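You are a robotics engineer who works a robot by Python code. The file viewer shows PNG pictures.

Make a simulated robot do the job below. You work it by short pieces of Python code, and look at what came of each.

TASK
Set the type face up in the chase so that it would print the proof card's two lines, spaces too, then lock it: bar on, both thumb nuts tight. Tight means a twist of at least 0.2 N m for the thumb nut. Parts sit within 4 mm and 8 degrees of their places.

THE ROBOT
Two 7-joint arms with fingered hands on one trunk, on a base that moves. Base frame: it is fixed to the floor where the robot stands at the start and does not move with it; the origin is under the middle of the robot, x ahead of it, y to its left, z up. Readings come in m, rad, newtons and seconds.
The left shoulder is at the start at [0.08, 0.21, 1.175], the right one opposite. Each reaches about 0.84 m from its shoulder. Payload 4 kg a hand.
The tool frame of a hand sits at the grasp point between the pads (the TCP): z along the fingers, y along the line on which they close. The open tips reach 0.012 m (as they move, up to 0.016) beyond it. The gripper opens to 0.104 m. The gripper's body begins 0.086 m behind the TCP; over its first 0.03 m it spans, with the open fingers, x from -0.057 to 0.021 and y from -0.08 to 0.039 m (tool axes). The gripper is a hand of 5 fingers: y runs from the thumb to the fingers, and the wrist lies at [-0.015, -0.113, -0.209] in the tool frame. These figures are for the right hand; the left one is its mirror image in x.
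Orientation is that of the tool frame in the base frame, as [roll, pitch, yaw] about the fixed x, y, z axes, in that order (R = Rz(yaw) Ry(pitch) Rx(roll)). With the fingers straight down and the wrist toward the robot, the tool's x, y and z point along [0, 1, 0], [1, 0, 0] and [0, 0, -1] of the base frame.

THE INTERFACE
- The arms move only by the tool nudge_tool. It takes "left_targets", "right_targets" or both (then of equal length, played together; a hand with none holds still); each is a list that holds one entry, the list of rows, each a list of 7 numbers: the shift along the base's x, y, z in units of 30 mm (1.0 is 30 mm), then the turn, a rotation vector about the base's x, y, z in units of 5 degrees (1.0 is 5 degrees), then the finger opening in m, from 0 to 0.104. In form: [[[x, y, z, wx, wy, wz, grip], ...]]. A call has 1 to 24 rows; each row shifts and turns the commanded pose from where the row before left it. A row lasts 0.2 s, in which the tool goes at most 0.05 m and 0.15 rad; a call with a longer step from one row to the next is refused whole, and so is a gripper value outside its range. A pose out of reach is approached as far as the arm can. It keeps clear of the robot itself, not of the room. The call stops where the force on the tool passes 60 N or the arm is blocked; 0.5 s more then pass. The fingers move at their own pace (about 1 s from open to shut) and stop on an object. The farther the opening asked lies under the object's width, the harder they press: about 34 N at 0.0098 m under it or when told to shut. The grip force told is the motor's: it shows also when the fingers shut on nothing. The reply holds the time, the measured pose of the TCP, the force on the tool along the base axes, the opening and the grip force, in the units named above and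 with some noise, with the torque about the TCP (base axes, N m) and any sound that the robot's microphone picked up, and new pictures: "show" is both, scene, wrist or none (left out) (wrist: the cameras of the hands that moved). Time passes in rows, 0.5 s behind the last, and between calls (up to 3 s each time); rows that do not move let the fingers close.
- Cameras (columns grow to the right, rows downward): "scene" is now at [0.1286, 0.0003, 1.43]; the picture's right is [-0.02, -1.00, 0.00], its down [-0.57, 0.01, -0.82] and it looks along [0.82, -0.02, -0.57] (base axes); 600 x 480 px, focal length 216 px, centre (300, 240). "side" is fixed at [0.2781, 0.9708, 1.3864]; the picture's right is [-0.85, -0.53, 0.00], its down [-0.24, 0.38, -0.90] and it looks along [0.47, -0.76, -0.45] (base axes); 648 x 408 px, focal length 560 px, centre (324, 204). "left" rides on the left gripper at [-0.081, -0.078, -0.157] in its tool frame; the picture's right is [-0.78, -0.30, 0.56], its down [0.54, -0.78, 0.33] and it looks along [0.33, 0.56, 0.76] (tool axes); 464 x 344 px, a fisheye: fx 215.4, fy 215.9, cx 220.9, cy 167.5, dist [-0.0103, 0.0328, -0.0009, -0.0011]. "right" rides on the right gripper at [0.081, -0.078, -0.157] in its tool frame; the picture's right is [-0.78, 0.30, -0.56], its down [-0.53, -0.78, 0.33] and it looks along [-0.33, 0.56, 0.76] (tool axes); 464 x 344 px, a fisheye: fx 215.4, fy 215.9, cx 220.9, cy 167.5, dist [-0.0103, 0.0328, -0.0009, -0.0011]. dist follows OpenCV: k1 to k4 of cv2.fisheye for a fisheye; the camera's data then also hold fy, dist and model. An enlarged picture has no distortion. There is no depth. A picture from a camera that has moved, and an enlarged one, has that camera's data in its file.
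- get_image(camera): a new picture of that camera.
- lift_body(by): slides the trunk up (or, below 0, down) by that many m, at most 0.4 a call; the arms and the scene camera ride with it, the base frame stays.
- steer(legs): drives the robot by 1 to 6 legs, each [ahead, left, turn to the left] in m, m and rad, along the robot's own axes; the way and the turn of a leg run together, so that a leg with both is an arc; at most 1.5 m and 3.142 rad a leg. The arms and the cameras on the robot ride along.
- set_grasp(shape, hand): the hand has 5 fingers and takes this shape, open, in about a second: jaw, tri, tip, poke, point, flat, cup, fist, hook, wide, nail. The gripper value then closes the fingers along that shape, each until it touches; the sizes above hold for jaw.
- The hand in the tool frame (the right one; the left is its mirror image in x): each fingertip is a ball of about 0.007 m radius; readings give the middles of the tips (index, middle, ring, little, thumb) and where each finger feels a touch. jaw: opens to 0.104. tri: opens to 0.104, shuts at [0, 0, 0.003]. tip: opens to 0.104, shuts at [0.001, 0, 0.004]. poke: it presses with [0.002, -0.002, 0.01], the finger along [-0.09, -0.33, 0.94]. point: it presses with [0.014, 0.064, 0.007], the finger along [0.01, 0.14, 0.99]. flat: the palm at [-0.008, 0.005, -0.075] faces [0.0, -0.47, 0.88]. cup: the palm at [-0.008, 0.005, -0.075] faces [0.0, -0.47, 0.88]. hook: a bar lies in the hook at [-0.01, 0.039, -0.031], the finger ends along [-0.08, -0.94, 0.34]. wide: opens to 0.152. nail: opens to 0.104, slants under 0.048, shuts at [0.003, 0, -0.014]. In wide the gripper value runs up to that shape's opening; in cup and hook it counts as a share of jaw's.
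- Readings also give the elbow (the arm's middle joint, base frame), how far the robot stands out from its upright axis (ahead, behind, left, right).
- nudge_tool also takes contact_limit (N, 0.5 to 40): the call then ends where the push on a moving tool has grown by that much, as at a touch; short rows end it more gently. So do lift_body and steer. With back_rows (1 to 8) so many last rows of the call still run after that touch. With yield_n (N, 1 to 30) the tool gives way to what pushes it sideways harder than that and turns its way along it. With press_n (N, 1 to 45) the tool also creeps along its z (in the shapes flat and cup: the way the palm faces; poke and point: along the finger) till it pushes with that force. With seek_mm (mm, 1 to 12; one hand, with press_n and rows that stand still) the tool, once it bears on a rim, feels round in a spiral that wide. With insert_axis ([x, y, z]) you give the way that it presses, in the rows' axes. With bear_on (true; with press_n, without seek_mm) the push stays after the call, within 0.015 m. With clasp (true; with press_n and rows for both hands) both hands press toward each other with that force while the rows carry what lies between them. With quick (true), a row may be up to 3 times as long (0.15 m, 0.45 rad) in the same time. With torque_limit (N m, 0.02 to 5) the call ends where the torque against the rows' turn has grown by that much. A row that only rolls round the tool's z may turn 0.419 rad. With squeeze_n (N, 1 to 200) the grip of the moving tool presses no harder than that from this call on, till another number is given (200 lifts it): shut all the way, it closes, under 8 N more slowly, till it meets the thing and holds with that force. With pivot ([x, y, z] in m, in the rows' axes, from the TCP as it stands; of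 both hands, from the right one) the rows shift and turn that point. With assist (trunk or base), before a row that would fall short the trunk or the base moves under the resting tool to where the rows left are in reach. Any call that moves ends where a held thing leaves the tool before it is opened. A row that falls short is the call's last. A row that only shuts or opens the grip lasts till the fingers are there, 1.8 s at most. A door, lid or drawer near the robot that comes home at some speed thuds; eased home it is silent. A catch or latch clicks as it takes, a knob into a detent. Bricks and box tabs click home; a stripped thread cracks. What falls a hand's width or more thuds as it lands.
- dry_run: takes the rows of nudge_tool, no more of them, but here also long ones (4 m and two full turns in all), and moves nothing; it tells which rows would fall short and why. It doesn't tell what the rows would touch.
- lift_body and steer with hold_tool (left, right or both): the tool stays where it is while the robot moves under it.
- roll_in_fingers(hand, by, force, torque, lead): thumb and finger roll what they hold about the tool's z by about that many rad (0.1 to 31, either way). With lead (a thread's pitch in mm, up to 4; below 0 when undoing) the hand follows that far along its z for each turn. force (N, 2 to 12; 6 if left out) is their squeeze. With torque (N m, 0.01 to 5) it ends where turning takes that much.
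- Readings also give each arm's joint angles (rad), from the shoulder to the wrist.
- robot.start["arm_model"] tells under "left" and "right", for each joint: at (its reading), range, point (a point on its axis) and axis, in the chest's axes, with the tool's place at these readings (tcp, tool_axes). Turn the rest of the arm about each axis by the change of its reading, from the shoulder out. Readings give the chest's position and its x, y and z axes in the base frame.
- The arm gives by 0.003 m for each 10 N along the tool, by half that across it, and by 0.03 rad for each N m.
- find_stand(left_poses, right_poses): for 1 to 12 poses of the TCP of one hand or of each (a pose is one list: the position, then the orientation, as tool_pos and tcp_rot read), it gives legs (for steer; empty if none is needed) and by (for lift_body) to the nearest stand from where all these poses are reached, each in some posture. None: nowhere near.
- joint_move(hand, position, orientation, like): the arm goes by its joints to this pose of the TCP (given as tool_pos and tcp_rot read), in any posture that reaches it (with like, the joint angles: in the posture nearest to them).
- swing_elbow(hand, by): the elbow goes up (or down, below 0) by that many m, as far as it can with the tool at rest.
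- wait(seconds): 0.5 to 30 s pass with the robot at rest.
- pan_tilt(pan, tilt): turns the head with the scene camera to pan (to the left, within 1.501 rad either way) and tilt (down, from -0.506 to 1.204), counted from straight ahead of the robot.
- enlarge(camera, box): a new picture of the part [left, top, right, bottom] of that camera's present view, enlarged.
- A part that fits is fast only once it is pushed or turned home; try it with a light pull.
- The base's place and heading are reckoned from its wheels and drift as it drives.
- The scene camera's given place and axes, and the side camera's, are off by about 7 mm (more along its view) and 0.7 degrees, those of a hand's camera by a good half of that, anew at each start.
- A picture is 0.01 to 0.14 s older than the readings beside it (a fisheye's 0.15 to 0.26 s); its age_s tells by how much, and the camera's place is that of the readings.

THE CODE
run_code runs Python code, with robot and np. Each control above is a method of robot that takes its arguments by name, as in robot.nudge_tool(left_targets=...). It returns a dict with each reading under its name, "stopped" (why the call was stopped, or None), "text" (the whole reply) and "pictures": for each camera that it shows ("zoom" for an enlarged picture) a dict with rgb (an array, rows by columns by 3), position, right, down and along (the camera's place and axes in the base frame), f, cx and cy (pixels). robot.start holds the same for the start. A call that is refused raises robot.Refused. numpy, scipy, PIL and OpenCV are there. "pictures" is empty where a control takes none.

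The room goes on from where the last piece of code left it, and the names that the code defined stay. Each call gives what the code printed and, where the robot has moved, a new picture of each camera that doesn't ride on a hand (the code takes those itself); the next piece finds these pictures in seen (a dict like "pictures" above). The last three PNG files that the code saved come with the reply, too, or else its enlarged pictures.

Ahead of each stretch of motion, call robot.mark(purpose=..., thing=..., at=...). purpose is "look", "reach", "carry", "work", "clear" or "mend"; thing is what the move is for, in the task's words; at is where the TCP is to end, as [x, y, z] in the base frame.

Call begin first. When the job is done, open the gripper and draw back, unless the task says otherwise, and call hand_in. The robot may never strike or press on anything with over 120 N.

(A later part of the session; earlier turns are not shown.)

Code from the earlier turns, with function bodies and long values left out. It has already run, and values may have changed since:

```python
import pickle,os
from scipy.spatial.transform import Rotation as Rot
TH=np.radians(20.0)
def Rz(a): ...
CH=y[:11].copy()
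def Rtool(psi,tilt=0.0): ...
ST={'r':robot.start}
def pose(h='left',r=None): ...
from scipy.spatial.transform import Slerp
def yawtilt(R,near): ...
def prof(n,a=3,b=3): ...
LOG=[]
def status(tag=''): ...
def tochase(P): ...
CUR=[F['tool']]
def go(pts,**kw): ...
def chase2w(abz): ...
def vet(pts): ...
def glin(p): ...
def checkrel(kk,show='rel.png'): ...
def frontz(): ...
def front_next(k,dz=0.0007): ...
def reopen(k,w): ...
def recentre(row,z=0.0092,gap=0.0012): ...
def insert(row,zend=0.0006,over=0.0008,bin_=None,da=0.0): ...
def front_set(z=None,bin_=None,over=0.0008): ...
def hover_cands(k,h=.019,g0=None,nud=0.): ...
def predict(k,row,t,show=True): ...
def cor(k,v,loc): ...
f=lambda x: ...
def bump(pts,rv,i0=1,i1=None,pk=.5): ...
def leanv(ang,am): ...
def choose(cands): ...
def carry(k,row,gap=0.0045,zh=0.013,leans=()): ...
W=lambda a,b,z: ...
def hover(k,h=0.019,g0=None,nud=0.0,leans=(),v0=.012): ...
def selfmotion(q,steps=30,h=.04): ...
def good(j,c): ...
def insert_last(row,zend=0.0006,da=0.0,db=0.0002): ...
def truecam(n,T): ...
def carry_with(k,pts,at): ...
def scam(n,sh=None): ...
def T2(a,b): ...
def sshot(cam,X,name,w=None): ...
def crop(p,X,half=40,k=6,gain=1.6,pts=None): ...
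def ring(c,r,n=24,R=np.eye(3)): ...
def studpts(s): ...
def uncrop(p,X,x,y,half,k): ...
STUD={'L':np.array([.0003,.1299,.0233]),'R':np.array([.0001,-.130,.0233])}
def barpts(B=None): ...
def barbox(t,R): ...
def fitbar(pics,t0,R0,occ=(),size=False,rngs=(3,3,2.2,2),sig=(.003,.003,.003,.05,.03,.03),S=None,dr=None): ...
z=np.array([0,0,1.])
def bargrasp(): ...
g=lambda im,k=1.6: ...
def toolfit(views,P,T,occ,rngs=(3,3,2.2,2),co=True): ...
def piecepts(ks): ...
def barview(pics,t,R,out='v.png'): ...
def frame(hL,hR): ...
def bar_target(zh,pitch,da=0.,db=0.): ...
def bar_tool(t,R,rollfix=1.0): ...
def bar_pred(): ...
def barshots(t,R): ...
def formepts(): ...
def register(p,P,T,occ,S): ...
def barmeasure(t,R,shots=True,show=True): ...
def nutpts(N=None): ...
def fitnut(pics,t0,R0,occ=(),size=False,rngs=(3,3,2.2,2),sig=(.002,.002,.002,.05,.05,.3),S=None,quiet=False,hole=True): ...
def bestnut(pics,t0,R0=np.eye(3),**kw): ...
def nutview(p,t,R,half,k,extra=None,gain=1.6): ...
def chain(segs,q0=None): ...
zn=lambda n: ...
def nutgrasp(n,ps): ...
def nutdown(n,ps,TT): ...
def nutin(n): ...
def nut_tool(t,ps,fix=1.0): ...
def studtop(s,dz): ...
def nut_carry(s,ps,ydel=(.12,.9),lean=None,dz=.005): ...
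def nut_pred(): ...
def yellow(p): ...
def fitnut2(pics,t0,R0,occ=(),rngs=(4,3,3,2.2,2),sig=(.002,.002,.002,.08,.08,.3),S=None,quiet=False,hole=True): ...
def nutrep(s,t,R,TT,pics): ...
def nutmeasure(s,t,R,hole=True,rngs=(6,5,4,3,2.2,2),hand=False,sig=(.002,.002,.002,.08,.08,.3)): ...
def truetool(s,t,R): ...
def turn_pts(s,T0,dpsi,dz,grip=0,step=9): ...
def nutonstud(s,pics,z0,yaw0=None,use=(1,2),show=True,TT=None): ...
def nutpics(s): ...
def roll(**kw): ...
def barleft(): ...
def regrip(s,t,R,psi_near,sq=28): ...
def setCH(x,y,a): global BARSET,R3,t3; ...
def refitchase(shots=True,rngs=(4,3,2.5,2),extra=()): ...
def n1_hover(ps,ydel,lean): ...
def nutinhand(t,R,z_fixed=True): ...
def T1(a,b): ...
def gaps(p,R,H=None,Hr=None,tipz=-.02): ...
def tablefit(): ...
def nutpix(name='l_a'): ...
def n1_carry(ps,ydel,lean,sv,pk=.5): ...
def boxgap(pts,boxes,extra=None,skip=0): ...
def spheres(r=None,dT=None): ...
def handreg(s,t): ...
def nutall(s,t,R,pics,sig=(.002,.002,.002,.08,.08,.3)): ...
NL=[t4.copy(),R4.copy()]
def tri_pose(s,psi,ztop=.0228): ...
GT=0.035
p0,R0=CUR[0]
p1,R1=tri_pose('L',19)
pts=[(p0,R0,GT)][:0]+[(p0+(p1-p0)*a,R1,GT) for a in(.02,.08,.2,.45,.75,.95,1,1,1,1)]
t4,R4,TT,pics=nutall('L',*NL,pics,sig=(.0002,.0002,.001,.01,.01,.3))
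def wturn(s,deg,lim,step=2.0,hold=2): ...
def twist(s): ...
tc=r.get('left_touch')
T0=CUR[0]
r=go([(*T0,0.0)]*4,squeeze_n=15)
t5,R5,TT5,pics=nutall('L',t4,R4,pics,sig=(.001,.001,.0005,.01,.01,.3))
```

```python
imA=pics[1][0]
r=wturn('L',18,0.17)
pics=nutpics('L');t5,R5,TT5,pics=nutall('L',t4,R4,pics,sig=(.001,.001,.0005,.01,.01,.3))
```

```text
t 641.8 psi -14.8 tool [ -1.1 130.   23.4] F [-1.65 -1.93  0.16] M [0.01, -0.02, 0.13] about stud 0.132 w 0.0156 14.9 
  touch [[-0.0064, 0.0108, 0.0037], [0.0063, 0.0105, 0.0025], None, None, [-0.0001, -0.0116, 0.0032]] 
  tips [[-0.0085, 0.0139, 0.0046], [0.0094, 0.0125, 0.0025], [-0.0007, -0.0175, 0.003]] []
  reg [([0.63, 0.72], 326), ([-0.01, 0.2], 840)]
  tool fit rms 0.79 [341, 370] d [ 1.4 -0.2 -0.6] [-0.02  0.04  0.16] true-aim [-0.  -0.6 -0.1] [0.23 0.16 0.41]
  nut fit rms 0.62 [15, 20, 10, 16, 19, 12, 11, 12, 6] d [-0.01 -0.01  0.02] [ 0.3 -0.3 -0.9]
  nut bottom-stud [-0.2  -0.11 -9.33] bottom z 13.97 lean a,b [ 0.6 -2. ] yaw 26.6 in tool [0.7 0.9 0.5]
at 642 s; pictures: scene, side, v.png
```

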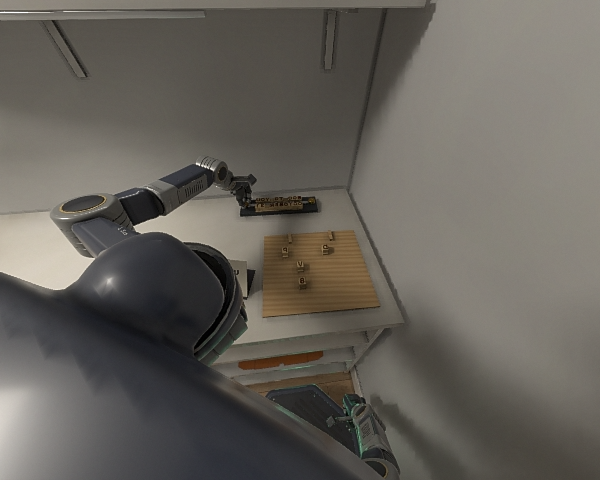

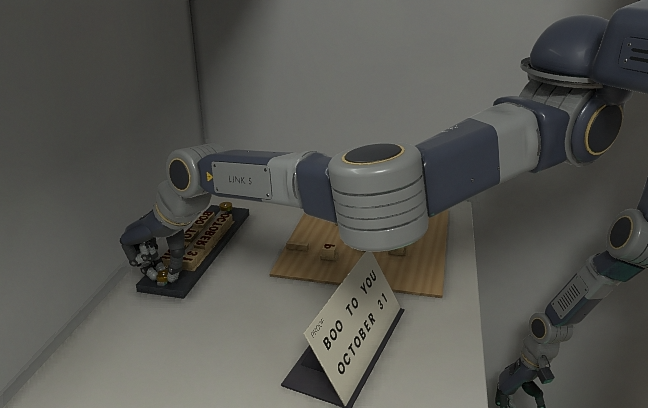

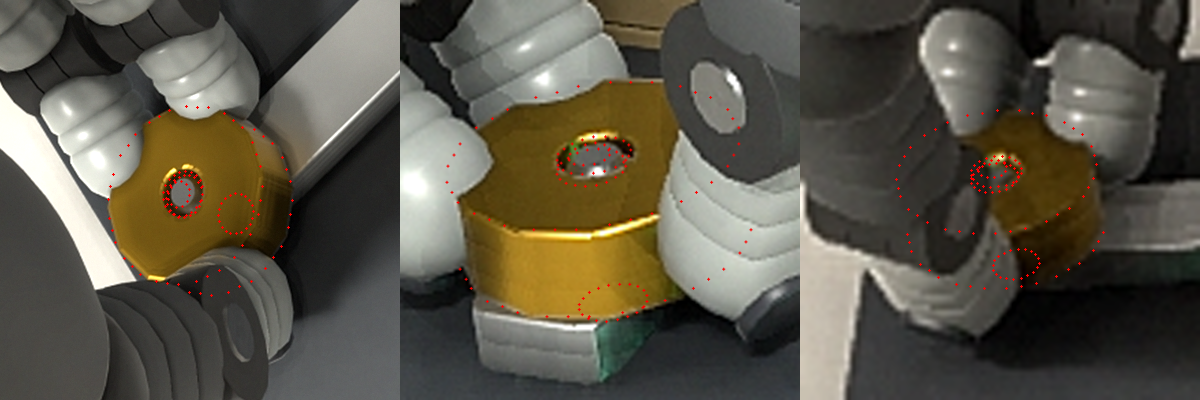

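```python
def stroke(s,psi0=14,psi1=-21,sq=15,target=0.27,dz=0.0008,gopen=0.030):
    p0,R0=CUR[0];p1,R1=tri_pose(s,psi0);p1=p1+z*dz;S_=Slerp([0,1],Rot.from_matrix([R0,R1]));n=int(np.linalg.norm(Rot.from_matrix(R1@R0.T).as_rotvec())/.135)+2
    pts=([(p0,R0,gopen)] if ST['r']['left_gripper_force']>1 else [])+[(p0+(p1-p0)*a,S_(a).as_matrix(),gopen) for a in prof(n)]+[(p1,R1,gopen),(p1,R1,0.0)]
    ok,d=vet(pts)
    if not ok:print(d);return
    robot.mark(purpose='work',thing='thumb nut',at=p1.tolist());r=go(pts,squeeze_n=sq);twist(s);tc=r.get('left_touch')
    if r['stopped'] or not tc or any(tc[i] is None or tc[i][2]>.007 for i in(0,1,4)):print('bad grip');return
    return wturn(s,psi0-psi1,round(max(.05,target-r['left_moment'][2]),3),step=(psi0-psi1)/12)
CUR[0]=TT5
r=stroke('L')
pics=nutpics('L');t5,R5,TT5,pics=nutall('L',t4,R4,pics,sig=(.001,.001,.0005,.01,.01,.3))
```

```text
t 645.4 psi 13.5 tool [ -0.1 130.3  24.6] F [0.08 0.16 0.13] M [0.0, -0.04, -0.01] about stud -0.01 w 0.0168 11.2 
  touch [[-0.0062, 0.0082, 0.0037], [0.0067, 0.0096, 0.0044], None, None, [-0.0003, -0.0135, 0.0035]] 
  tips [[-0.0091, 0.0132, 0.0041], [0.0085, 0.0138, 0.0038], [0.0, -0.0193, 0.003]] []
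t 648.4 psi -21.1 tool [  1.2 130.6  23.9] F [ 2.01  3.17 -0.16] M [-0.01, 0.0, 0.12] about stud 0.12 w 0.0143 15.2 
  touch [[-0.0079, 0.0099, 0.0054], [0.0059, 0.0082, 0.0041], None, None, [-0.0012, -0.0134, 0.003]] 
  tips [[-0.009, 0.0147, 0.0053], [0.0085, 0.0126, 0.0043], [0.0002, -0.0184, 0.0033]] []
  reg [([0.64, 0.75], 350), ([0.16, 0.15], 840)]
  tool fit rms 0.76 [301, 389] d [ 0.5 -0.4  0.5] [0.07 0.05 0.13] true-aim [ 1.6  1.1 -0.4] [-0.21 -0.47 -0.03]
  nut fit rms 0.63 [19, 20, 14, 15, 16, 8, 14, 11, 9] d [-0.    0.01 -0.02] [ 0.2 -0.1 -0.8]
  nut bottom-stud [-0.21 -0.09 -9.46] bottom z 13.84 lean a,b [ 1.1 -2. ] yaw 8.0 in tool [-1.  -0.6  1.2]
at 648 s; pictures: scene, side, v.png
```

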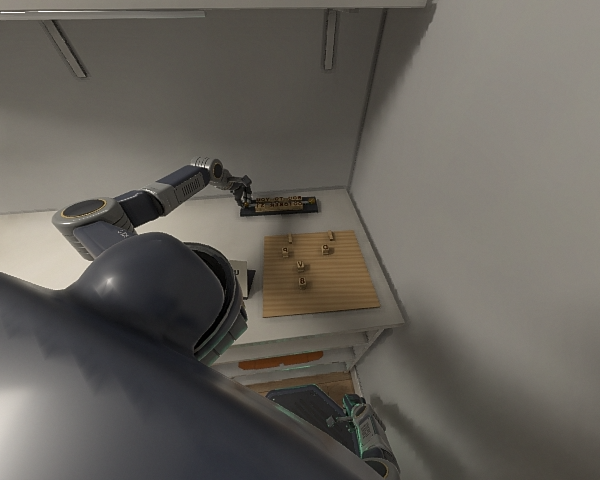

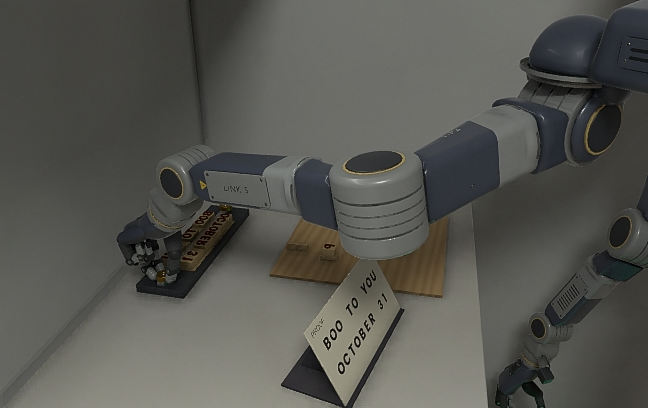

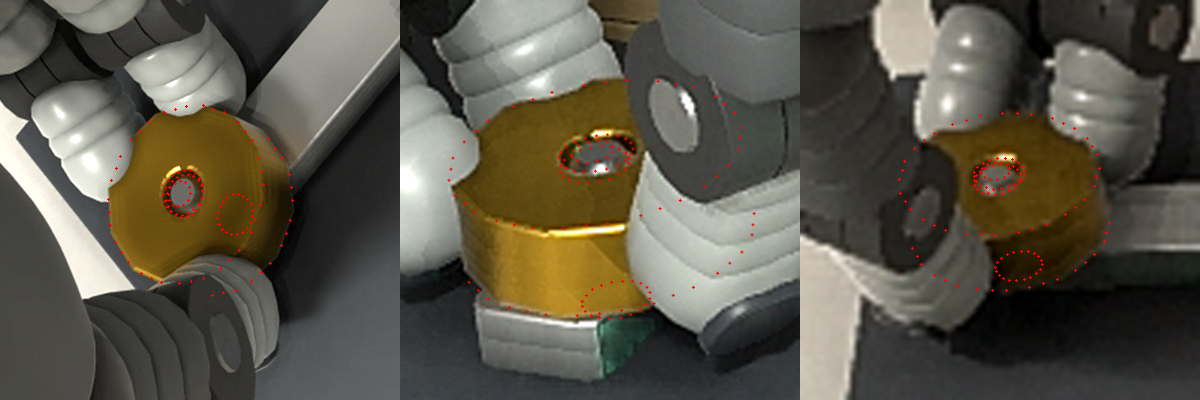

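```python
def stroke(s,psi0=14,psi1=-21,sq=18,target=0.26,dz=0.0004,gopen=0.030,n_=7,look=True):
    p0,R0=CUR[0];p1,R1=tri_pose(s,psi0);p1=p1+z*dz;S_=Slerp([0,1],Rot.from_matrix([R0,R1]));n=int(np.linalg.norm(Rot.from_matrix(R1@R0.T).as_rotvec())/.135)+2
    pts=([(p0,R0,gopen)] if ST['r']['left_gripper_force']>1 else [])+[(p0+(p1-p0)*a,S_(a).as_matrix(),gopen) for a in prof(n)]+[(p1,R1,gopen),(p1,R1,0.0)]
    ok,d=vet(pts)
    if not ok:print(d);return
    robot.mark(purpose='work',thing='thumb nut',at=p1.tolist());r=go(pts,squeeze_n=sq);twist(s);tc=r.get('left_touch')
    if look:
        pics=nutpics(s);nutall(s,chase2w([*STUD[s][:2],.0228]),Rz(TH),pics,sig=(.001,.001,.0005,.01,.01,.3));os.replace('v.png','v2.png')
    if r['stopped'] or not tc or any(tc[i] is None or tc[i][2]>.007 for i in(0,1,4)):print('bad grip');return
    return wturn(s,psi0-psi1,round(max(.05,target-r['left_moment'][2]),3),step=(psi0-psi1)/n_,hold=0)
CUR[0]=TT5
r=stroke('L')
pics=nutpics('L');t5,R5,TT5,pics=nutall('L',t4,R4,pics,sig=(.001,.001,.0005,.01,.01,.3))
```

```text
t 653.1 psi 13.9 tool [ -1.8 129.1  24. ] F [0.83 0.44 0.31] M [-0.01, 0.0, 0.02] about stud 0.02 w 0.0162 12.8 
  touch [[-0.0054, 0.0109, 0.0038], [0.0056, 0.0139, 0.0042], None, None, [0.0006, -0.011, 0.0027]] 
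  tips [[-0.0091, 0.0144, 0.0043], [0.0092, 0.0164, 0.0042], [-0.0007, -0.016, 0.003]] []
  reg [([0.76, 0.68], 311), ([-0.21, 0.28], 827)]
  tool fit rms 0.79 [344, 445] d [ 1.2 -0.7 -0.9] [ 0.03  0.03 -0.06] true-aim [-0.7 -1.6 -0. ] [-0.26  0.12 -0.28]
  nut fit rms 0.54 [14, 20, 14, 23, 18, 13, 6, 4] d [-0.02 -0.06  0.04] [0.4 0.4 0.5]
  nut bottom-stud [-0.46  0.17 -9.26] bottom z 14.04 lean a,b [ 1.  -1.9] yaw 7.9 in tool [1.4 1.9 0.9]
t 655.7 psi -21.1 tool [ -2.3 129.   24.4] F [ 1.9 -1.8 -0.7] M [-0.06, -0.06, 0.2] about stud 0.207 w 0.0147 18.1 
  touch [[-0.0074, 0.0106, 0.005], [0.0072, 0.0122, 0.0042], None, None, [-0.0019, -0.0114, 0.0034]] 
  tips [[-0.0088, 0.0143, 0.005], [0.0085, 0.0166, 0.0042], [-0.0017, -0.015, 0.0031]] []
  reg [([0.59, 0.75], 329), ([0.08, 0.27], 860)]
  tool fit rms 0.86 [290, 375] d [ 0.3  0.  -0. ] [-0.1  -0.06  0.74] true-aim [-0.2 -1.8  0.1] [-0.04  0.3   0.65]
  nut fit rms 0.64 [13, 20, 9, 17, 19, 9, 9, 7, 6] d [ 0.11  0.1  -0.27] [ 0.3  0.2 -0.4]
  nut bottom-stud [ 0.59  0.05 -9.9 ] bottom z 13.4 lean a,b [ 1.2 -2. ] yaw 23.9 in tool [2.4 1.8 1.7]
at 656 s; pictures: scene, side, v2.png, v.png
```

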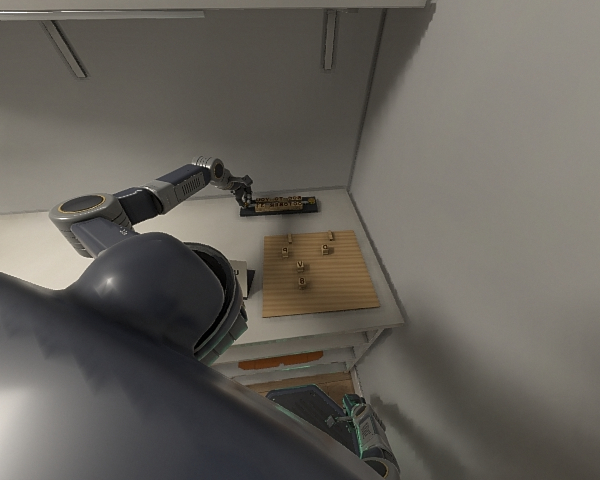

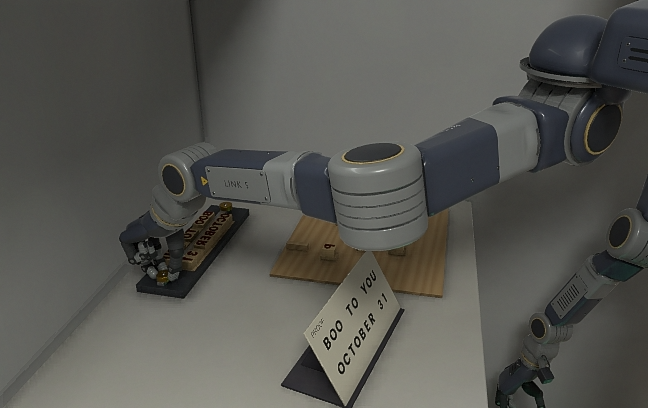

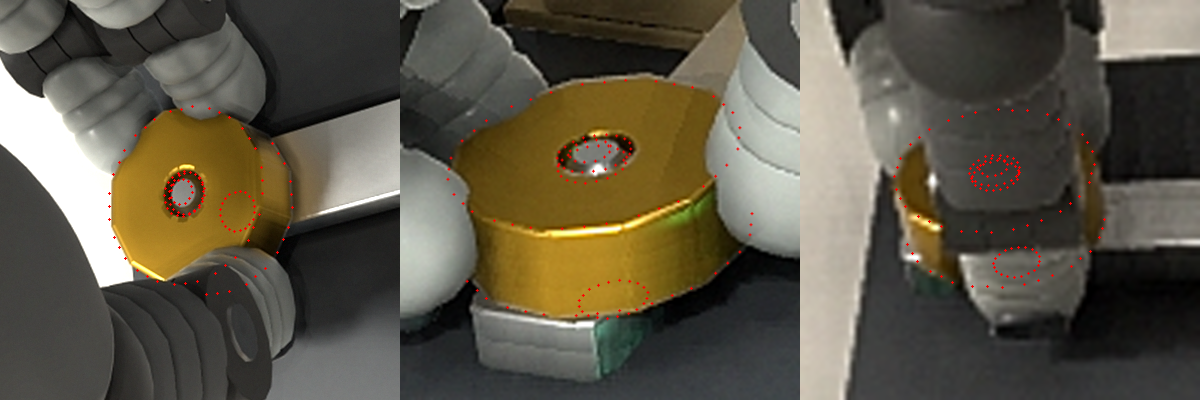

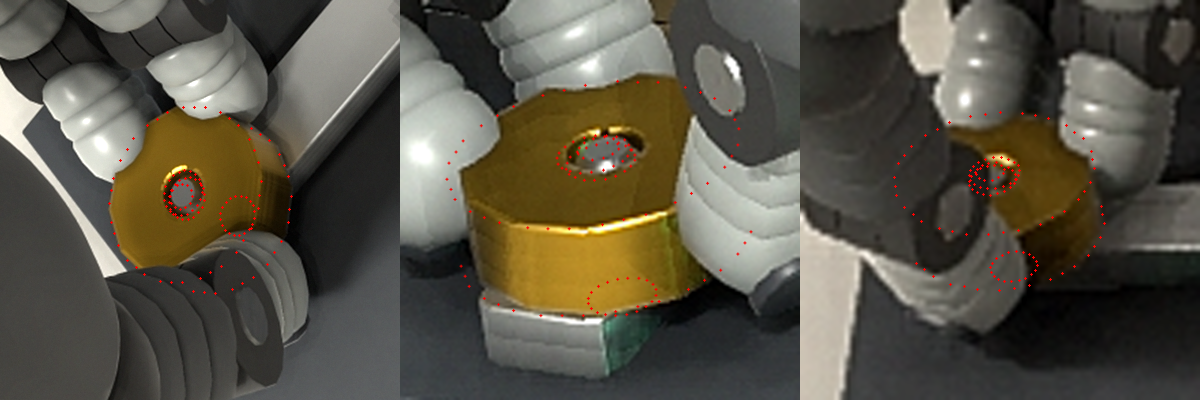

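```python
import inspect
status()
print(ST['r']['text'])
```

```text
 t 655.7 pos [1.0086 0.1141 0.8818] err mm [-1.3 -1.2  0.4] rot [-0.04  0.32 -0.09] F [1.9, -1.8, -0.7] w 0.0147 18.1 phi 96.00000000000001
t: 655.7
left_tool_pos: [0.9087, 0.4522, 0.8818]
left_tcp_rot: [-3.136, 0.001, 1.526]
left_wrist_force: [1.9, -1.8, -0.7]
left_moment: [-0.06, -0.06, 0.2]
left_gripper_width: 0.0147
left_gripper_force: 18.1
left_shape: tri
left_fingertips: [[-0.0088, 0.0143, 0.005], [0.0085, 0.0166, 0.0042], [0.0251, -0.0044, -0.0659], [0.0369, -0.0067, -0.0704], [-0.0017, -0.015, 0.0031]]
left_touch: [[-0.0074, 0.0106, 0.005], [0.0072, 0.0122, 0.0042], -, -, [-0.0019, -0.0114, 0.0034]]
left_joint angles: [1.511, 1.477, -1.723, 1.134, 1.541, -0.75, 0.01]
left_elbow: [0.503, 0.5078, 1.1473]
right_tool_pos: [0.3913, -0.0775, 0.3828]
right_tcp_rot: [-2.706, 0.0, 1.852]
right_wrist_force: [0.0, -0.3, 1.3]
right_moment: [-0.02, -0.02, -0.01]
right_gripper_width: 0.0439
right_gripper_force: 0.0
right_shape: jaw
right_fingertips: [[0.0053, 0.0294, 0.003], [-0.0103, 0.0288, 0.0038], [-0.0263, 0.0304, -0.0002], [-0.0418, 0.0314, -0.0126], [-0.0005, -0.0292, 0.0034]]
right_joint angles: [-1.372, 0.349, 2.042, 0.412, -0.443, -0.232, -0.967]
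right_elbow: [0.2611, -0.0505, 0.8939]
left joints allow a turn about the tool's z of: [1.047, -2.094]
trunk travel left (down, up): [-0.547, 0.293]
robot x, y, heading: [0.2228, 0.0704, -0.417]
stands out: [0.524, 0.27, 0.693, 0.285]
chest position: [0.2267, 0.0731, 1.1721]
chest axes: [[0.9143, -0.4051, -0.002], [0.4051, 0.9143, -0.0021], [0.0027, 0.0011, 1.0]]
head pan, tilt: [0.66, 0.848]
at 656 s; pictures: none, as the robot has not moved
```

```python
refitchase()
s='L';pics=nutpics(s);t,R,TT,pics=nutall(s,chase2w([*STUD[s][:2],.0228]),Rz(TH),pics,sig=(.001,.001,.0005,.01,.01,.3))
print(np.round(tochase(TT[0])*1000,1), np.round(tochase(CUR[0][0])*1000,1), np.round(tochase(pose()[0])*1000,1))
```

```text
chase rms 0.50 [419, 463, 978] moved [-0.1  0. ] 0.06 total [-2.6 -3.3] -1.96
  reg [([0.26, 0.66], 344), ([0.1, 0.18], 863)]
  tool fit rms 0.88 [291, 374] d [ 0.2  0.  -0.1] [-0.11 -0.08  0.77] true-aim [-0.4 -1.9  0. ] [-0.05  0.28  0.68]
  nut fit rms 0.62 [13, 20, 10, 15, 19, 9, 8, 6, 6] d [ 0.1   0.02 -0.1 ] [ 0.7  0.4 -0.1]
  nut bottom-stud [ 0.71  0.01 -9.83] bottom z 13.47 lean a,b [ 0.5 -1.7] yaw 24.2 in tool [2.4 1.7 1.6]
[ -1.3 128.   24. ] [ -0.4 129.7  24. ] [ -2.1 129.   24.4]
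at 656 s; pictures: v.png
```

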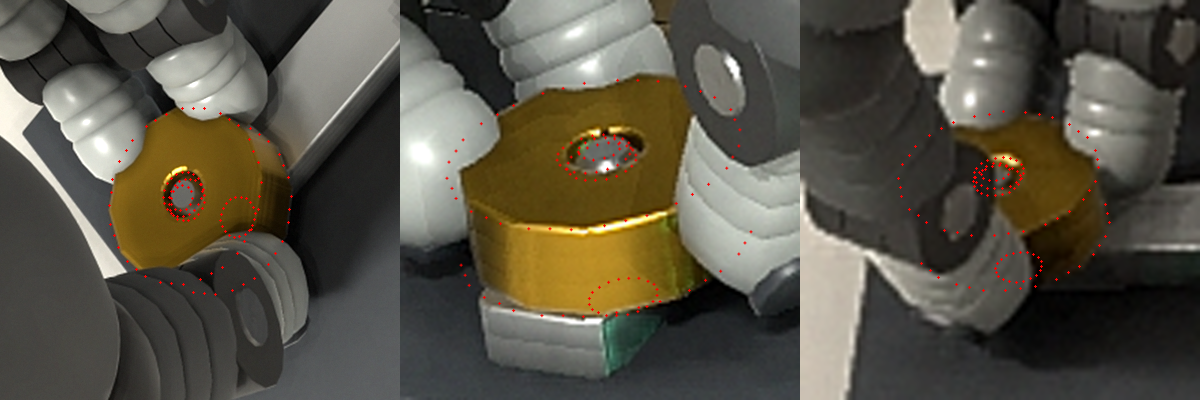

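```python
CUR[0]=TT
r=stroke('L',psi0=14,psi1=-21,sq=19,target=0.30,n_=6)
if r is not None:
    print(r['stopped'])
    s='L';pics=nutpics(s);t,R,TT,pics=nutall(s,chase2w([*STUD[s][:2],.0228]),Rz(TH),pics,sig=(.001,.001,.0005,.01,.01,.3))
```

```text
t 659.6 psi 13.1 tool [ -1.5 131.1  24.6] F [1.06 0.91 0.11] M [0.0, -0.01, -0.02] about stud -0.022 w 0.016 19.1 
  touch [[-0.0087, 0.0123, 0.0035], [0.0079, 0.0094, 0.0053], None, None, [-0.0003, -0.0113, 0.0019]] 
  tips [[-0.0095, 0.0161, 0.0037], [0.01, 0.0143, 0.0033], [0.0004, -0.0157, 0.0021]] []
  reg [([0.57, 0.64], 317), ([0.09, 0.17], 847)]
  tool fit rms 0.82 [329, 440] d [ 0.8 -0.5 -0.5] [0.01 0.02 0.04] true-aim [-1.6  0.8  0.2] [-0.02  0.2  -0.92]
  nut fit rms 0.65 [20, 20, 12, 19, 20, 9, 9] d [-0.02 -0.08  0.1 ] [0.5 0.4 1.5]
  nut bottom-stud [-0.24  0.17 -9.35] bottom z 13.95 lean a,b [ 0.7 -1.3] yaw 20.0 in tool [-1.   1.6  1.3]
t 661.2 psi -21.6 tool [  0.  134.   24.3] F [ 2.8  5.  -0.9] M [0.05, 0.0, 0.19] about stud 0.172 w 0.0146 18.3 
  touch [[-0.0071, 0.0136, 0.0046], [0.0056, 0.0089, 0.0037], None, None, [-0.0035, -0.0105, 0.0023]] 
  tips [[-0.0107, 0.0168, 0.0036], [0.0092, 0.0123, 0.0039], [-0.0051, -0.0153, 0.0019]] []
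None
  reg [([0.21, 0.67], 354), ([-0.03, 0.13], 849)]
  tool fit rms 0.93 [268, 343] d [ 1.2  0.1 -0.4] [-0.25 -0.04  0.95] true-aim [-0.3  3.4  0.2] [-0.06  0.03  0.35]
  nut fit rms 0.57 [18, 20, 10, 13, 18, 7, 7, 9, 8] d [ 0.03 -0.01 -0.02] [ 0.5 -0.1  0.7]
  nut bottom-stud [ 1.19  0.02 -9.74] bottom z 13.56 lean a,b [-0.4 -1. ] yaw 13.3 in tool [-2.6  2.4  1.6]
at 661 s; pictures: scene, side, v2.png, v.png
```

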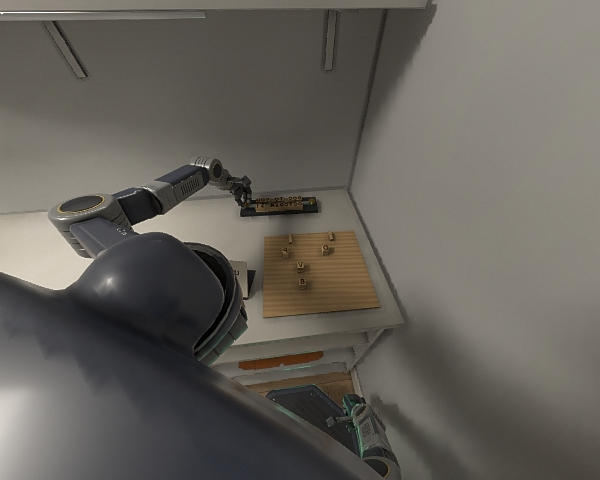

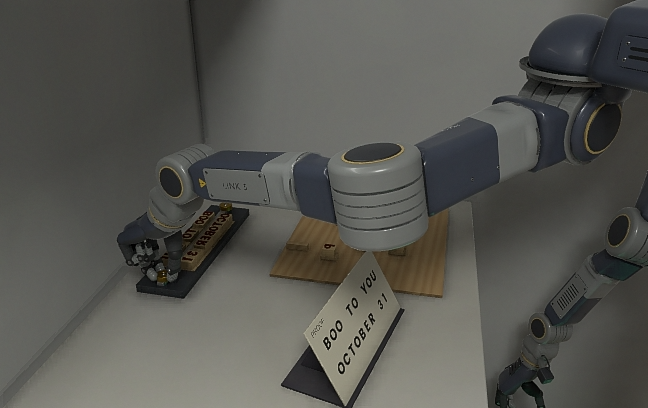

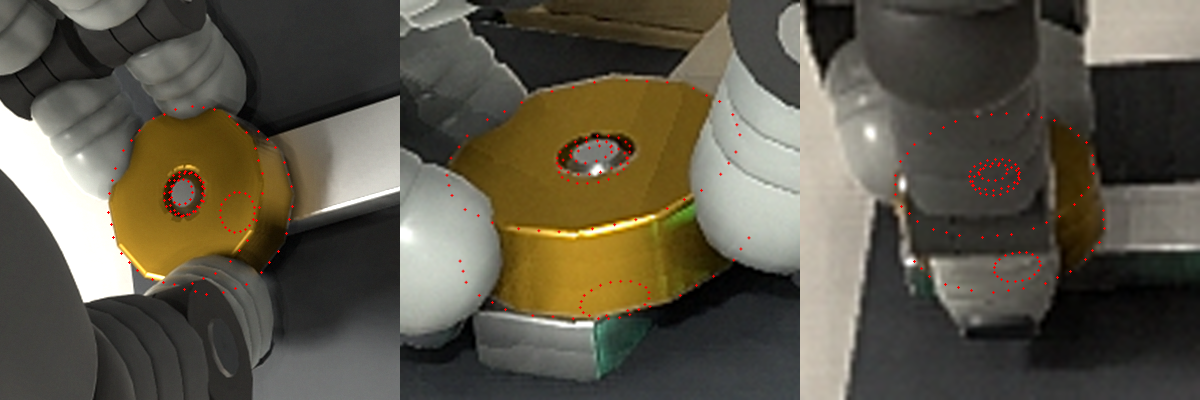

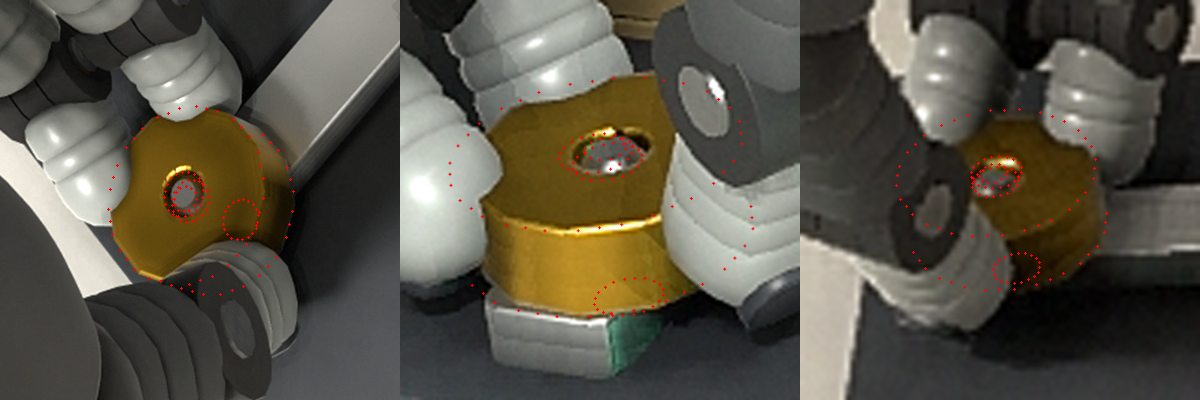

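```python
refitchase()
s='L';pics=nutpics(s);t,R,TT,pics=nutall(s,chase2w([*STUD[s][:2],.0228]),Rz(TH),pics,sig=(.001,.001,.0005,.01,.01,.3))
print(np.round(tochase(TT[0])*1000,1), np.round(tochase(CUR[0][0])*1000,1), np.round(tochase(pose()[0])*1000,1), np.round(tochase(ST['aim'][0])*1000,1))
```

```text
chase rms 0.52 [421, 469, 950] moved [-0.  0.] -0.01 total [-2.6 -3.2] -1.97
  reg [([0.26, 0.54], 353), ([0.06, 0.11], 846)]
  tool fit rms 0.92 [263, 342] d [ 1.1  0.1 -0.4] [-0.24 -0.05  0.97] true-aim [-0.4  3.5  0.2] [-0.05  0.02  0.37]
  nut fit rms 0.60 [19, 20, 10, 14, 17, 6, 8, 9, 5] d [ 0.01 -0.02 -0.01] [ 0.6 -0.1  0.6]
  nut bottom-stud [ 1.29  0.13 -9.89] bottom z 13.41 lean a,b [-0.6 -1.5] yaw 13.0 in tool [-2.6  2.5  1.8]
[  0.1 133.1  24.2] [ -0.6 129.7  24. ] [  0.  133.9  24.3] [ -0.6 129.7  24. ]
at 661 s; pictures: v.png
```

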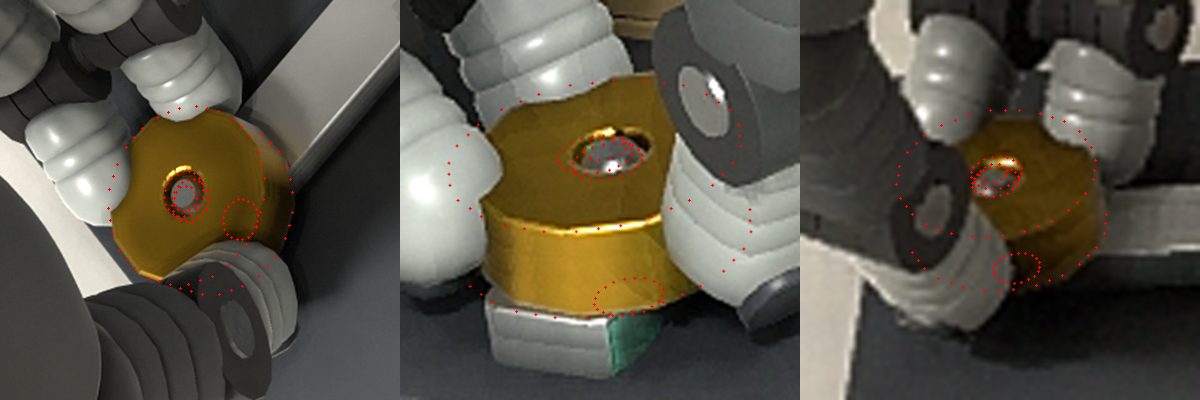

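```python
p_,R_=CUR[0];CUR[0]=(p_+Rz(CH[2])@np.array([.0003,.0015,0]),R_)
r=stroke('L',psi0=14,psi1=-20,sq=19,target=0.26,n_=4)
if r is not None:
    print(r['stopped'])
    s='L';pics=nutpics(s);t,R,TT,pics=nutall(s,chase2w([*STUD[s][:2],.0228]),Rz(TH),pics,sig=(.001,.001,.0005,.01,.01,.3))
```

```text
t 666.1 psi 12.8 tool [ -1.  129.4  24.1] F [1.43 0.25 0.16] M [0.03, -0.03, 0.02] about stud 0.021 w 0.0181 18.6 
  touch [[-0.0075, 0.0106, 0.0047], [0.008, 0.0116, 0.0035], None, None, [0.0006, -0.0108, 0.0024]] 
  tips [[-0.0089, 0.0142, 0.0039], [0.0087, 0.0151, 0.0044], [0.0001, -0.0164, 0.0021]] []
  reg [([0.73, 0.48], 317), ([0.19, 0.15], 838)]
  tool fit rms 0.79 [336, 447] d [ 0.  -0.8 -0.6] [-0.04 -0.04  0.1 ] true-aim [-0.8 -1.  -0.1] [-0.1   0.04 -1.15]
  nut fit rms 0.59 [17, 20, 13, 22, 20, 12, 8] d [-0.01 -0.06  0.06] [ 0.6  0.3 -0.7]
  nut bottom-stud [-0.27  0.21 -9.29] bottom z 14.01 lean a,b [ 0.7 -1.9] yaw 9.2 in tool [0.9 1.8 0.9]
t 667.8 psi -20.5 tool [ -1.6 130.4  24.3] F [ 1.3  4.1 -0.1] M [0.0, -0.03, 0.1] about stud 0.092 w 0.0175 18.8 
  touch [[-0.0071, 0.0138, 0.0033], [0.007, 0.0099, 0.0032], None, None, [-0.0018, -0.0098, 0.0012]] 
  tips [[-0.0097, 0.0167, 0.004], [0.01, 0.0126, 0.0022], [-0.0021, -0.015, 0.0024]] []
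None
  reg [([0.29, 0.54], 347), ([0.38, 0.15], 845)]
  tool fit rms 0.79 [296, 376] d [1.6 1.5 0.2] [0.01 0.04 0.34] true-aim [-0.9  2.6  0. ] [ 0.12 -0.23 -0.23]
  nut fit rms 0.67 [20, 20, 11, 13, 17, 8, 15, 12, 6] d [-0.12 -0.08  0.05] [ 0.5  0.6 -1.8]
  nut bottom-stud [ 0.06 -0.07 -9.78] bottom z 13.52 lean a,b [ 0.7 -1.1] yaw 29.1 in tool [-2.3  2.   1.5]
at 668 s; pictures: scene, side, v2.png, v.png
```

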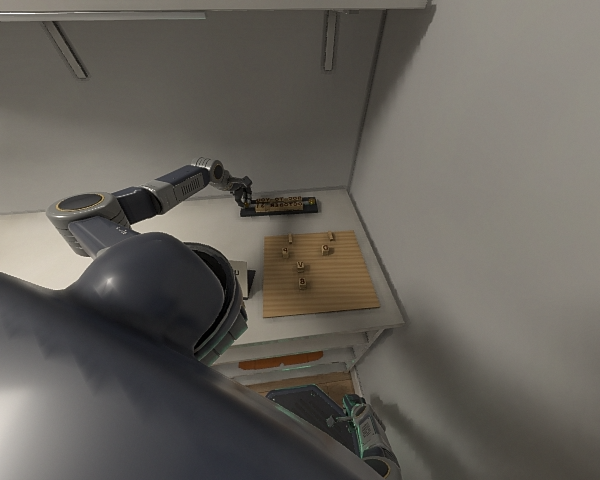

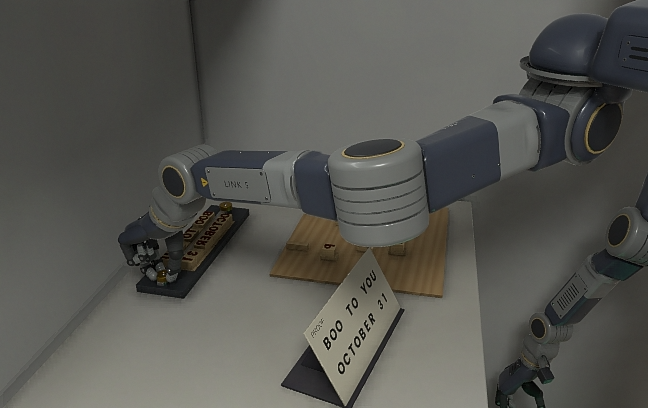

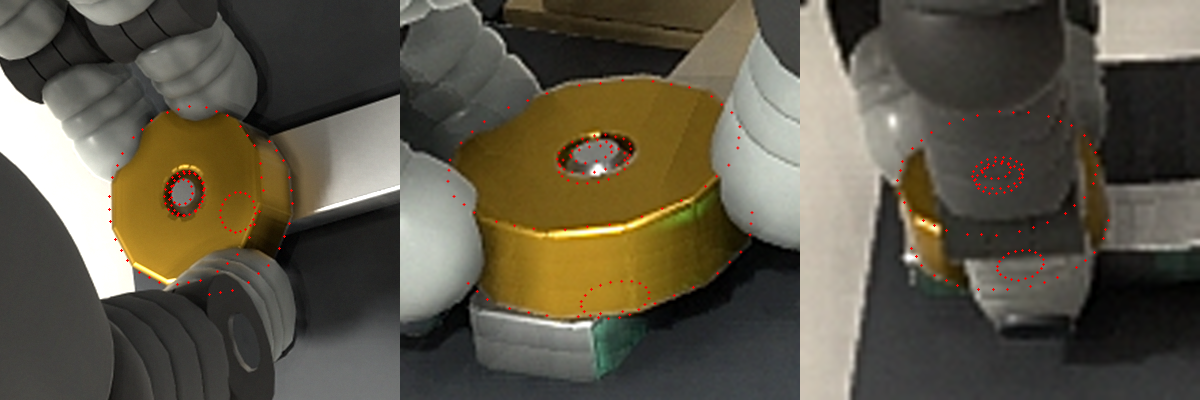

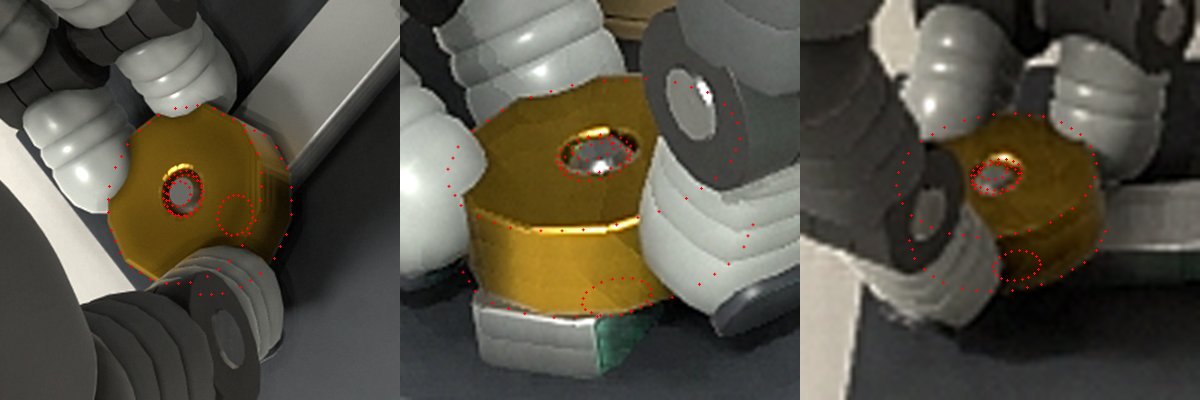

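```python
print(len(LOG))
for r in LOG[-48:]:
    try:
        p=np.array(r['left_tool_pos']);R=Rot.from_euler('xyz',r['left_tcp_rot']).as_matrix()
        extra=[l for l in r['text'].split('\n') if not l.startswith(('left_','right_','chest','trunk','robot x','stands','head','left joints','t:'))]
        print(r['t'],r.get('left_shape'),np.round(tochase(p)*1000,1),'psi',round(np.degrees(yawtilt(R,ST['yaw'])[0]-CH[2]),1),'F',r['left_wrist_force'],'M',r['left_moment'],'w',r['left_gripper_width'],r['left_gripper_force'],r['stopped'],extra)
    except Exception as e: print('err',e)
```

```text
176
371.9 tip [-175.8 -103.9   17.5] psi -3.3 F [0.0, -0.3, 0.1] M [-0.06, 0.0, -0.02] w 0.0096 11.1 None []
373.5 tip [-174.6 -105.3   30.1] psi -3.3 F [-0.1, -0.2, -0.4] M [0.01, 0.02, 0.02] w 0.0097 12.0 None []
377.0 tip [ 1.5  3.  47.8] psi 3.2 F [-0.3, 0.5, -0.9] M [0.0, -0.03, 0.0] w 0.0097 12.5 None []
378.8 tip [ 1.1  2.3 39.5] psi 3.0 F [-0.1, -0.5, -0.3] M [-0.02, 0.02, 0.0] w 0.0097 11.7 None []
380.7 tip [ 1.1  2.3 39.8] psi 3.0 F [-0.2, 0.0, 0.1] M [0.0, 0.01, -0.04] w 0.0202 0.1 None []
384.1 tip [-295.7 -118.3   29.1] psi -0.2 F [0.3, 0.2, 0.1] M [0.02, 0.01, 0.03] w 0.0336 0.1 None []
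386.0 tip [-294.2 -117.6   10.4] psi -0.7 F [0.2, 0.1, 0.5] M [0.02, -0.01, 0.0] w 0.0337 0.1 stopped in row 7 (left hand): the force on the tool changed by as much as was asked; the commanded pose now lies on the row's line, as far along as the tool got ["stopped in row 7 (left hand): the force on the tool changed by as much as was asked; the commanded pose now lies on the row's line, as far along as the tool got"]
387.9 tip [-294.5 -117.5    9.9] psi -0.7 F [-0.3, 0.2, 1.0] M [-0.03, 0.06, 0.02] w 0.0219 7.1 None []
392.0 tip [   6.7 -124.9   39.3] psi 46.8 F [0.1, -0.4, 0.3] M [0.03, 0.04, 0.01] w 0.0196 3.4 None []
393.8 tip [   4.5 -123.6   33.6] psi 46.7 F [-0.4, -0.2, -1.0] M [0.03, 0.0, 0.01] w 0.0196 4.1 None []
395.3 tip [   3.6 -121.8   30.7] psi 46.7 F [-1.0, -0.3, 0.6] M [-0.04, 0.02, 0.02] w 0.0191 3.7 stopped in row 5 (left hand): the force on the tool changed by as much as was asked; the commanded pose now lies on the row's line, as far along as the tool got ["stopped in row 5 (left hand): the force on the tool changed by as much as was asked; the commanded pose now lies on the row's line, as far along as the tool got"]
397.4 tip [   7.9 -121.    29.9] psi 1.3 F [-0.6, 1.5, 1.6] M [-0.02, 0.02, -0.02] w 0.0171 5.9 None []
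399.7 tip [   6.8 -126.8   26.4] psi 1.8 F [0.5, 0.1, -0.4] M [-0.02, -0.01, 0.01] w 0.032 0.0 None []
424.6 tip [   7.5 -126.3   25.5] psi 1.8 F [1.8, 0.9, -0.4] M [-0.02, 0.04, -0.01] w 0.0304 0.1 None ['fingers rolled: 6.283', 'strokes: 11']
469.3 tip [   5.  -124.6   23.3] psi 1.5 F [0.3, 0.3, -0.1] M [0.01, -0.02, -0.01] w 0.0425 0.0 the twist at the wrist rose to the torque asked for ['fingers rolled: 9.652', 'strokes: 15', 'stopped: the twist at the wrist rose to the torque asked for']
471.9 tip [   7.5 -121.9   22. ] psi 23.7 F [-3.3, 3.2, -0.5] M [0.03, 0.01, 0.05] w 0.0178 27.9 None []
478.7 tip [  12.1 -120.9   26. ] psi -17.1 F [3.7, 2.9, 3.0] M [0.01, -0.03, 0.0] w 0.0079 13.8 stopped in row 22 (left hand): the held thing left the tool; the commanded pose is now the measured one ['stopped in row 22 (left hand): the held thing left the tool; the commanded pose is now the measured one']
482.4 tip [-204.   -52.8   79.4] psi -98.9 F [0.6, 0.4, -0.1] M [-0.02, 0.01, 0.02] w 0.0345 0.0 None []
485.4 tip [-420.7   11.7   27.7] psi -163.1 F [-0.4, 0.4, 0.4] M [0.04, 0.03, 0.03] w 0.0345 0.0 None []
487.3 tip [-419.6    8.4   12. ] psi -163.1 F [0.0, -0.2, -1.2] M [-0.03, 0.0, 0.01] w 0.0348 0.0 stopped in row 7 (left hand): the force on the tool changed by as much as was asked; the commanded pose now lies on the row's line, as far along as the tool got ["stopped in row 7 (left hand): the force on the tool changed by as much as was asked; the commanded pose now lies on the row's line, as far along as the tool got"]
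489.4 tip [-419.4    9.4   11.1] psi -163.1 F [0.0, 0.7, -0.5] M [0.0, 0.0, -0.01] w 0.0218 8.2 None []
490.7 tip [-419.5    9.7   23.9] psi -163.1 F [-0.8, 0.3, -0.2] M [0.02, 0.0, -0.03] w 0.0205 7.5 None []
492.6 tip [-331.8   33.6   81.5] psi -158.2 F [0.4, 0.1, 0.3] M [-0.01, 0.03, -0.02] w 0.0052 0.1 stopped in row 8 (left hand): the held thing left the tool; the commanded pose is now the measured one ['stopped in row 8 (left hand): the held thing left the tool; the commanded pose is now the measured one']
497.8 nail [-380.6   67.7   38.8] psi -196.1 F [-0.3, 0.8, -0.3] M [0.0, 0.01, -0.01] w 0.0367 0.0 None []
500.6 nail [-379.    76.3  -10.1] psi -199.7 F [0.2, 0.3, 0.0] M [0.03, 0.0, 0.04] w 0.0367 0.0 None []
503.1 nail [-379.    76.1  -14.5] psi -199.7 F [0.0, 0.7, 3.4] M [-0.01, -0.03, 0.04] w 0.0222 5.1 None []
504.9 nail [-379.5   75.1   -0.6] psi -199.7 F [-0.7, -0.1, -0.6] M [-0.03, 0.0, -0.02] w 0.0211 3.8 None []
509.5 nail [-182.4   10.    48.3] psi -66.3 F [0.0, -0.2, -0.7] M [0.01, -0.01, 0.0] w 0.0211 3.1 None []
513.6 nail [ -2.  129.4  20.4] psi 21.6 F [-0.1, -0.1, -0.2] M [-0.01, -0.01, 0.02] w 0.0211 3.2 None []
516.0 nail [ -0.7 130.9   8.6] psi 21.4 F [-1.9, -0.7, -0.1] M [0.03, -0.01, -0.01] w 0.0213 2.9 stopped in row 10 (left hand): the force on the tool changed by as much as was asked; the commanded pose now lies on the row's line, as far along as the tool got ["stopped in row 10 (left hand): the force on the tool changed by as much as was asked; the commanded pose now lies on the row's line, as far along as the tool got"]
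517.1 nail [ -0.8 132.1  11. ] psi 0.6 F [0.3, 0.3, 0.5] M [0.02, 0.01, 0.02] w 0.0213 2.8 None []
519.3 nail [  0.1 134.2   7.6] psi 0.1 F [0.4, -0.9, 0.2] M [0.01, -0.01, 0.02] w 0.0315 0.1 None []
547.9 nail [  0.6 132.2   6.3] psi 0.1 F [-0.3, 0.6, -0.3] M [0.01, 0.01, -0.01] w 0.0292 0.0 None ['fingers rolled: 6.266', 'strokes: 13']
626.4 nail [ -2.7 152.1   8.2] psi 20.6 F [-0.4, 0.3, 0.4] M [-0.01, -0.03, 0.01] w 0.0417 0.1 it turns too hard, or the strokes slip, at about 0.15 N m ['fingers rolled: 7.994', 'strokes: 15', 'stopped: it turns too hard, or the strokes slip, at about 0.15 N m']
627.6 nail [  0.2 130.2  42.2] psi 19.0 F [0.5, 0.2, 0.2] M [0.03, 0.0, -0.01] w 0.0417 0.0 None []
634.1 tri [ -0.1 129.5  22.9] psi 19.0 F [0.3, -0.7, 0.2] M [0.01, -0.04, 0.01] w 0.0359 0.1 None []
635.8 tri [ -1.5 126.3  23.8] psi 18.5 F [0.5, -2.9, 0.0] M [0.18, -0.11, -0.2] w 0.0145 30.1 None []
638.2 tri [ -1.3 128.8  23.7] psi 3.0 F [-1.2, -2.4, 1.0] M [-0.01, -0.07, -0.07] w 0.0149 30.0 None []
639.5 tri [ -1.1 129.2  24. ] psi 3.3 F [-1.7, -2.0, 0.7] M [0.02, -0.03, 0.11] w 0.0158 14.7 None []
641.8 tri [ -0.9 129.9  23.4] psi -14.8 F [-0.8, -1.3, -0.6] M [0.01, -0.02, 0.13] w 0.0156 14.9 None []
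645.4 tri [  0.1 130.2  24.6] psi 13.5 F [1.2, -0.5, 0.8] M [0.0, -0.04, -0.01] w 0.0168 11.2 None []
648.4 tri [  1.4 130.5  23.9] psi -21.1 F [1.8, 2.5, -0.4] M [-0.01, 0.0, 0.12] w 0.0143 15.2 None []
653.1 tri [ -1.6 129.   24. ] psi 13.8 F [1.9, 0.7, 0.5] M [-0.01, 0.0, 0.02] w 0.0162 12.8 None []
655.7 tri [ -2.1 128.9  24.4] psi -21.1 F [1.9, -1.8, -0.7] M [-0.06, -0.06, 0.2] w 0.0147 18.1 None []
659.6 tri [ -1.5 131.1  24.6] psi 13.1 F [0.8, 1.0, 0.6] M [0.0, -0.01, -0.02] w 0.016 19.1 None []
661.2 tri [  0.  133.9  24.3] psi -21.6 F [2.8, 5.0, -0.9] M [0.05, 0.0, 0.19] w 0.0146 18.3 None []
666.1 tri [ -1.  129.4  24.1] psi 12.8 F [3.4, 0.7, -0.3] M [0.03, -0.03, 0.02] w 0.0181 18.6 None []
667.8 tri [ -1.6 130.4  24.3] psi -20.5 F [1.3, 4.1, -0.1] M [0.0, -0.03, 0.1] w 0.0175 18.8 None []
at 668 s; pictures: none, as the robot has not moved
```

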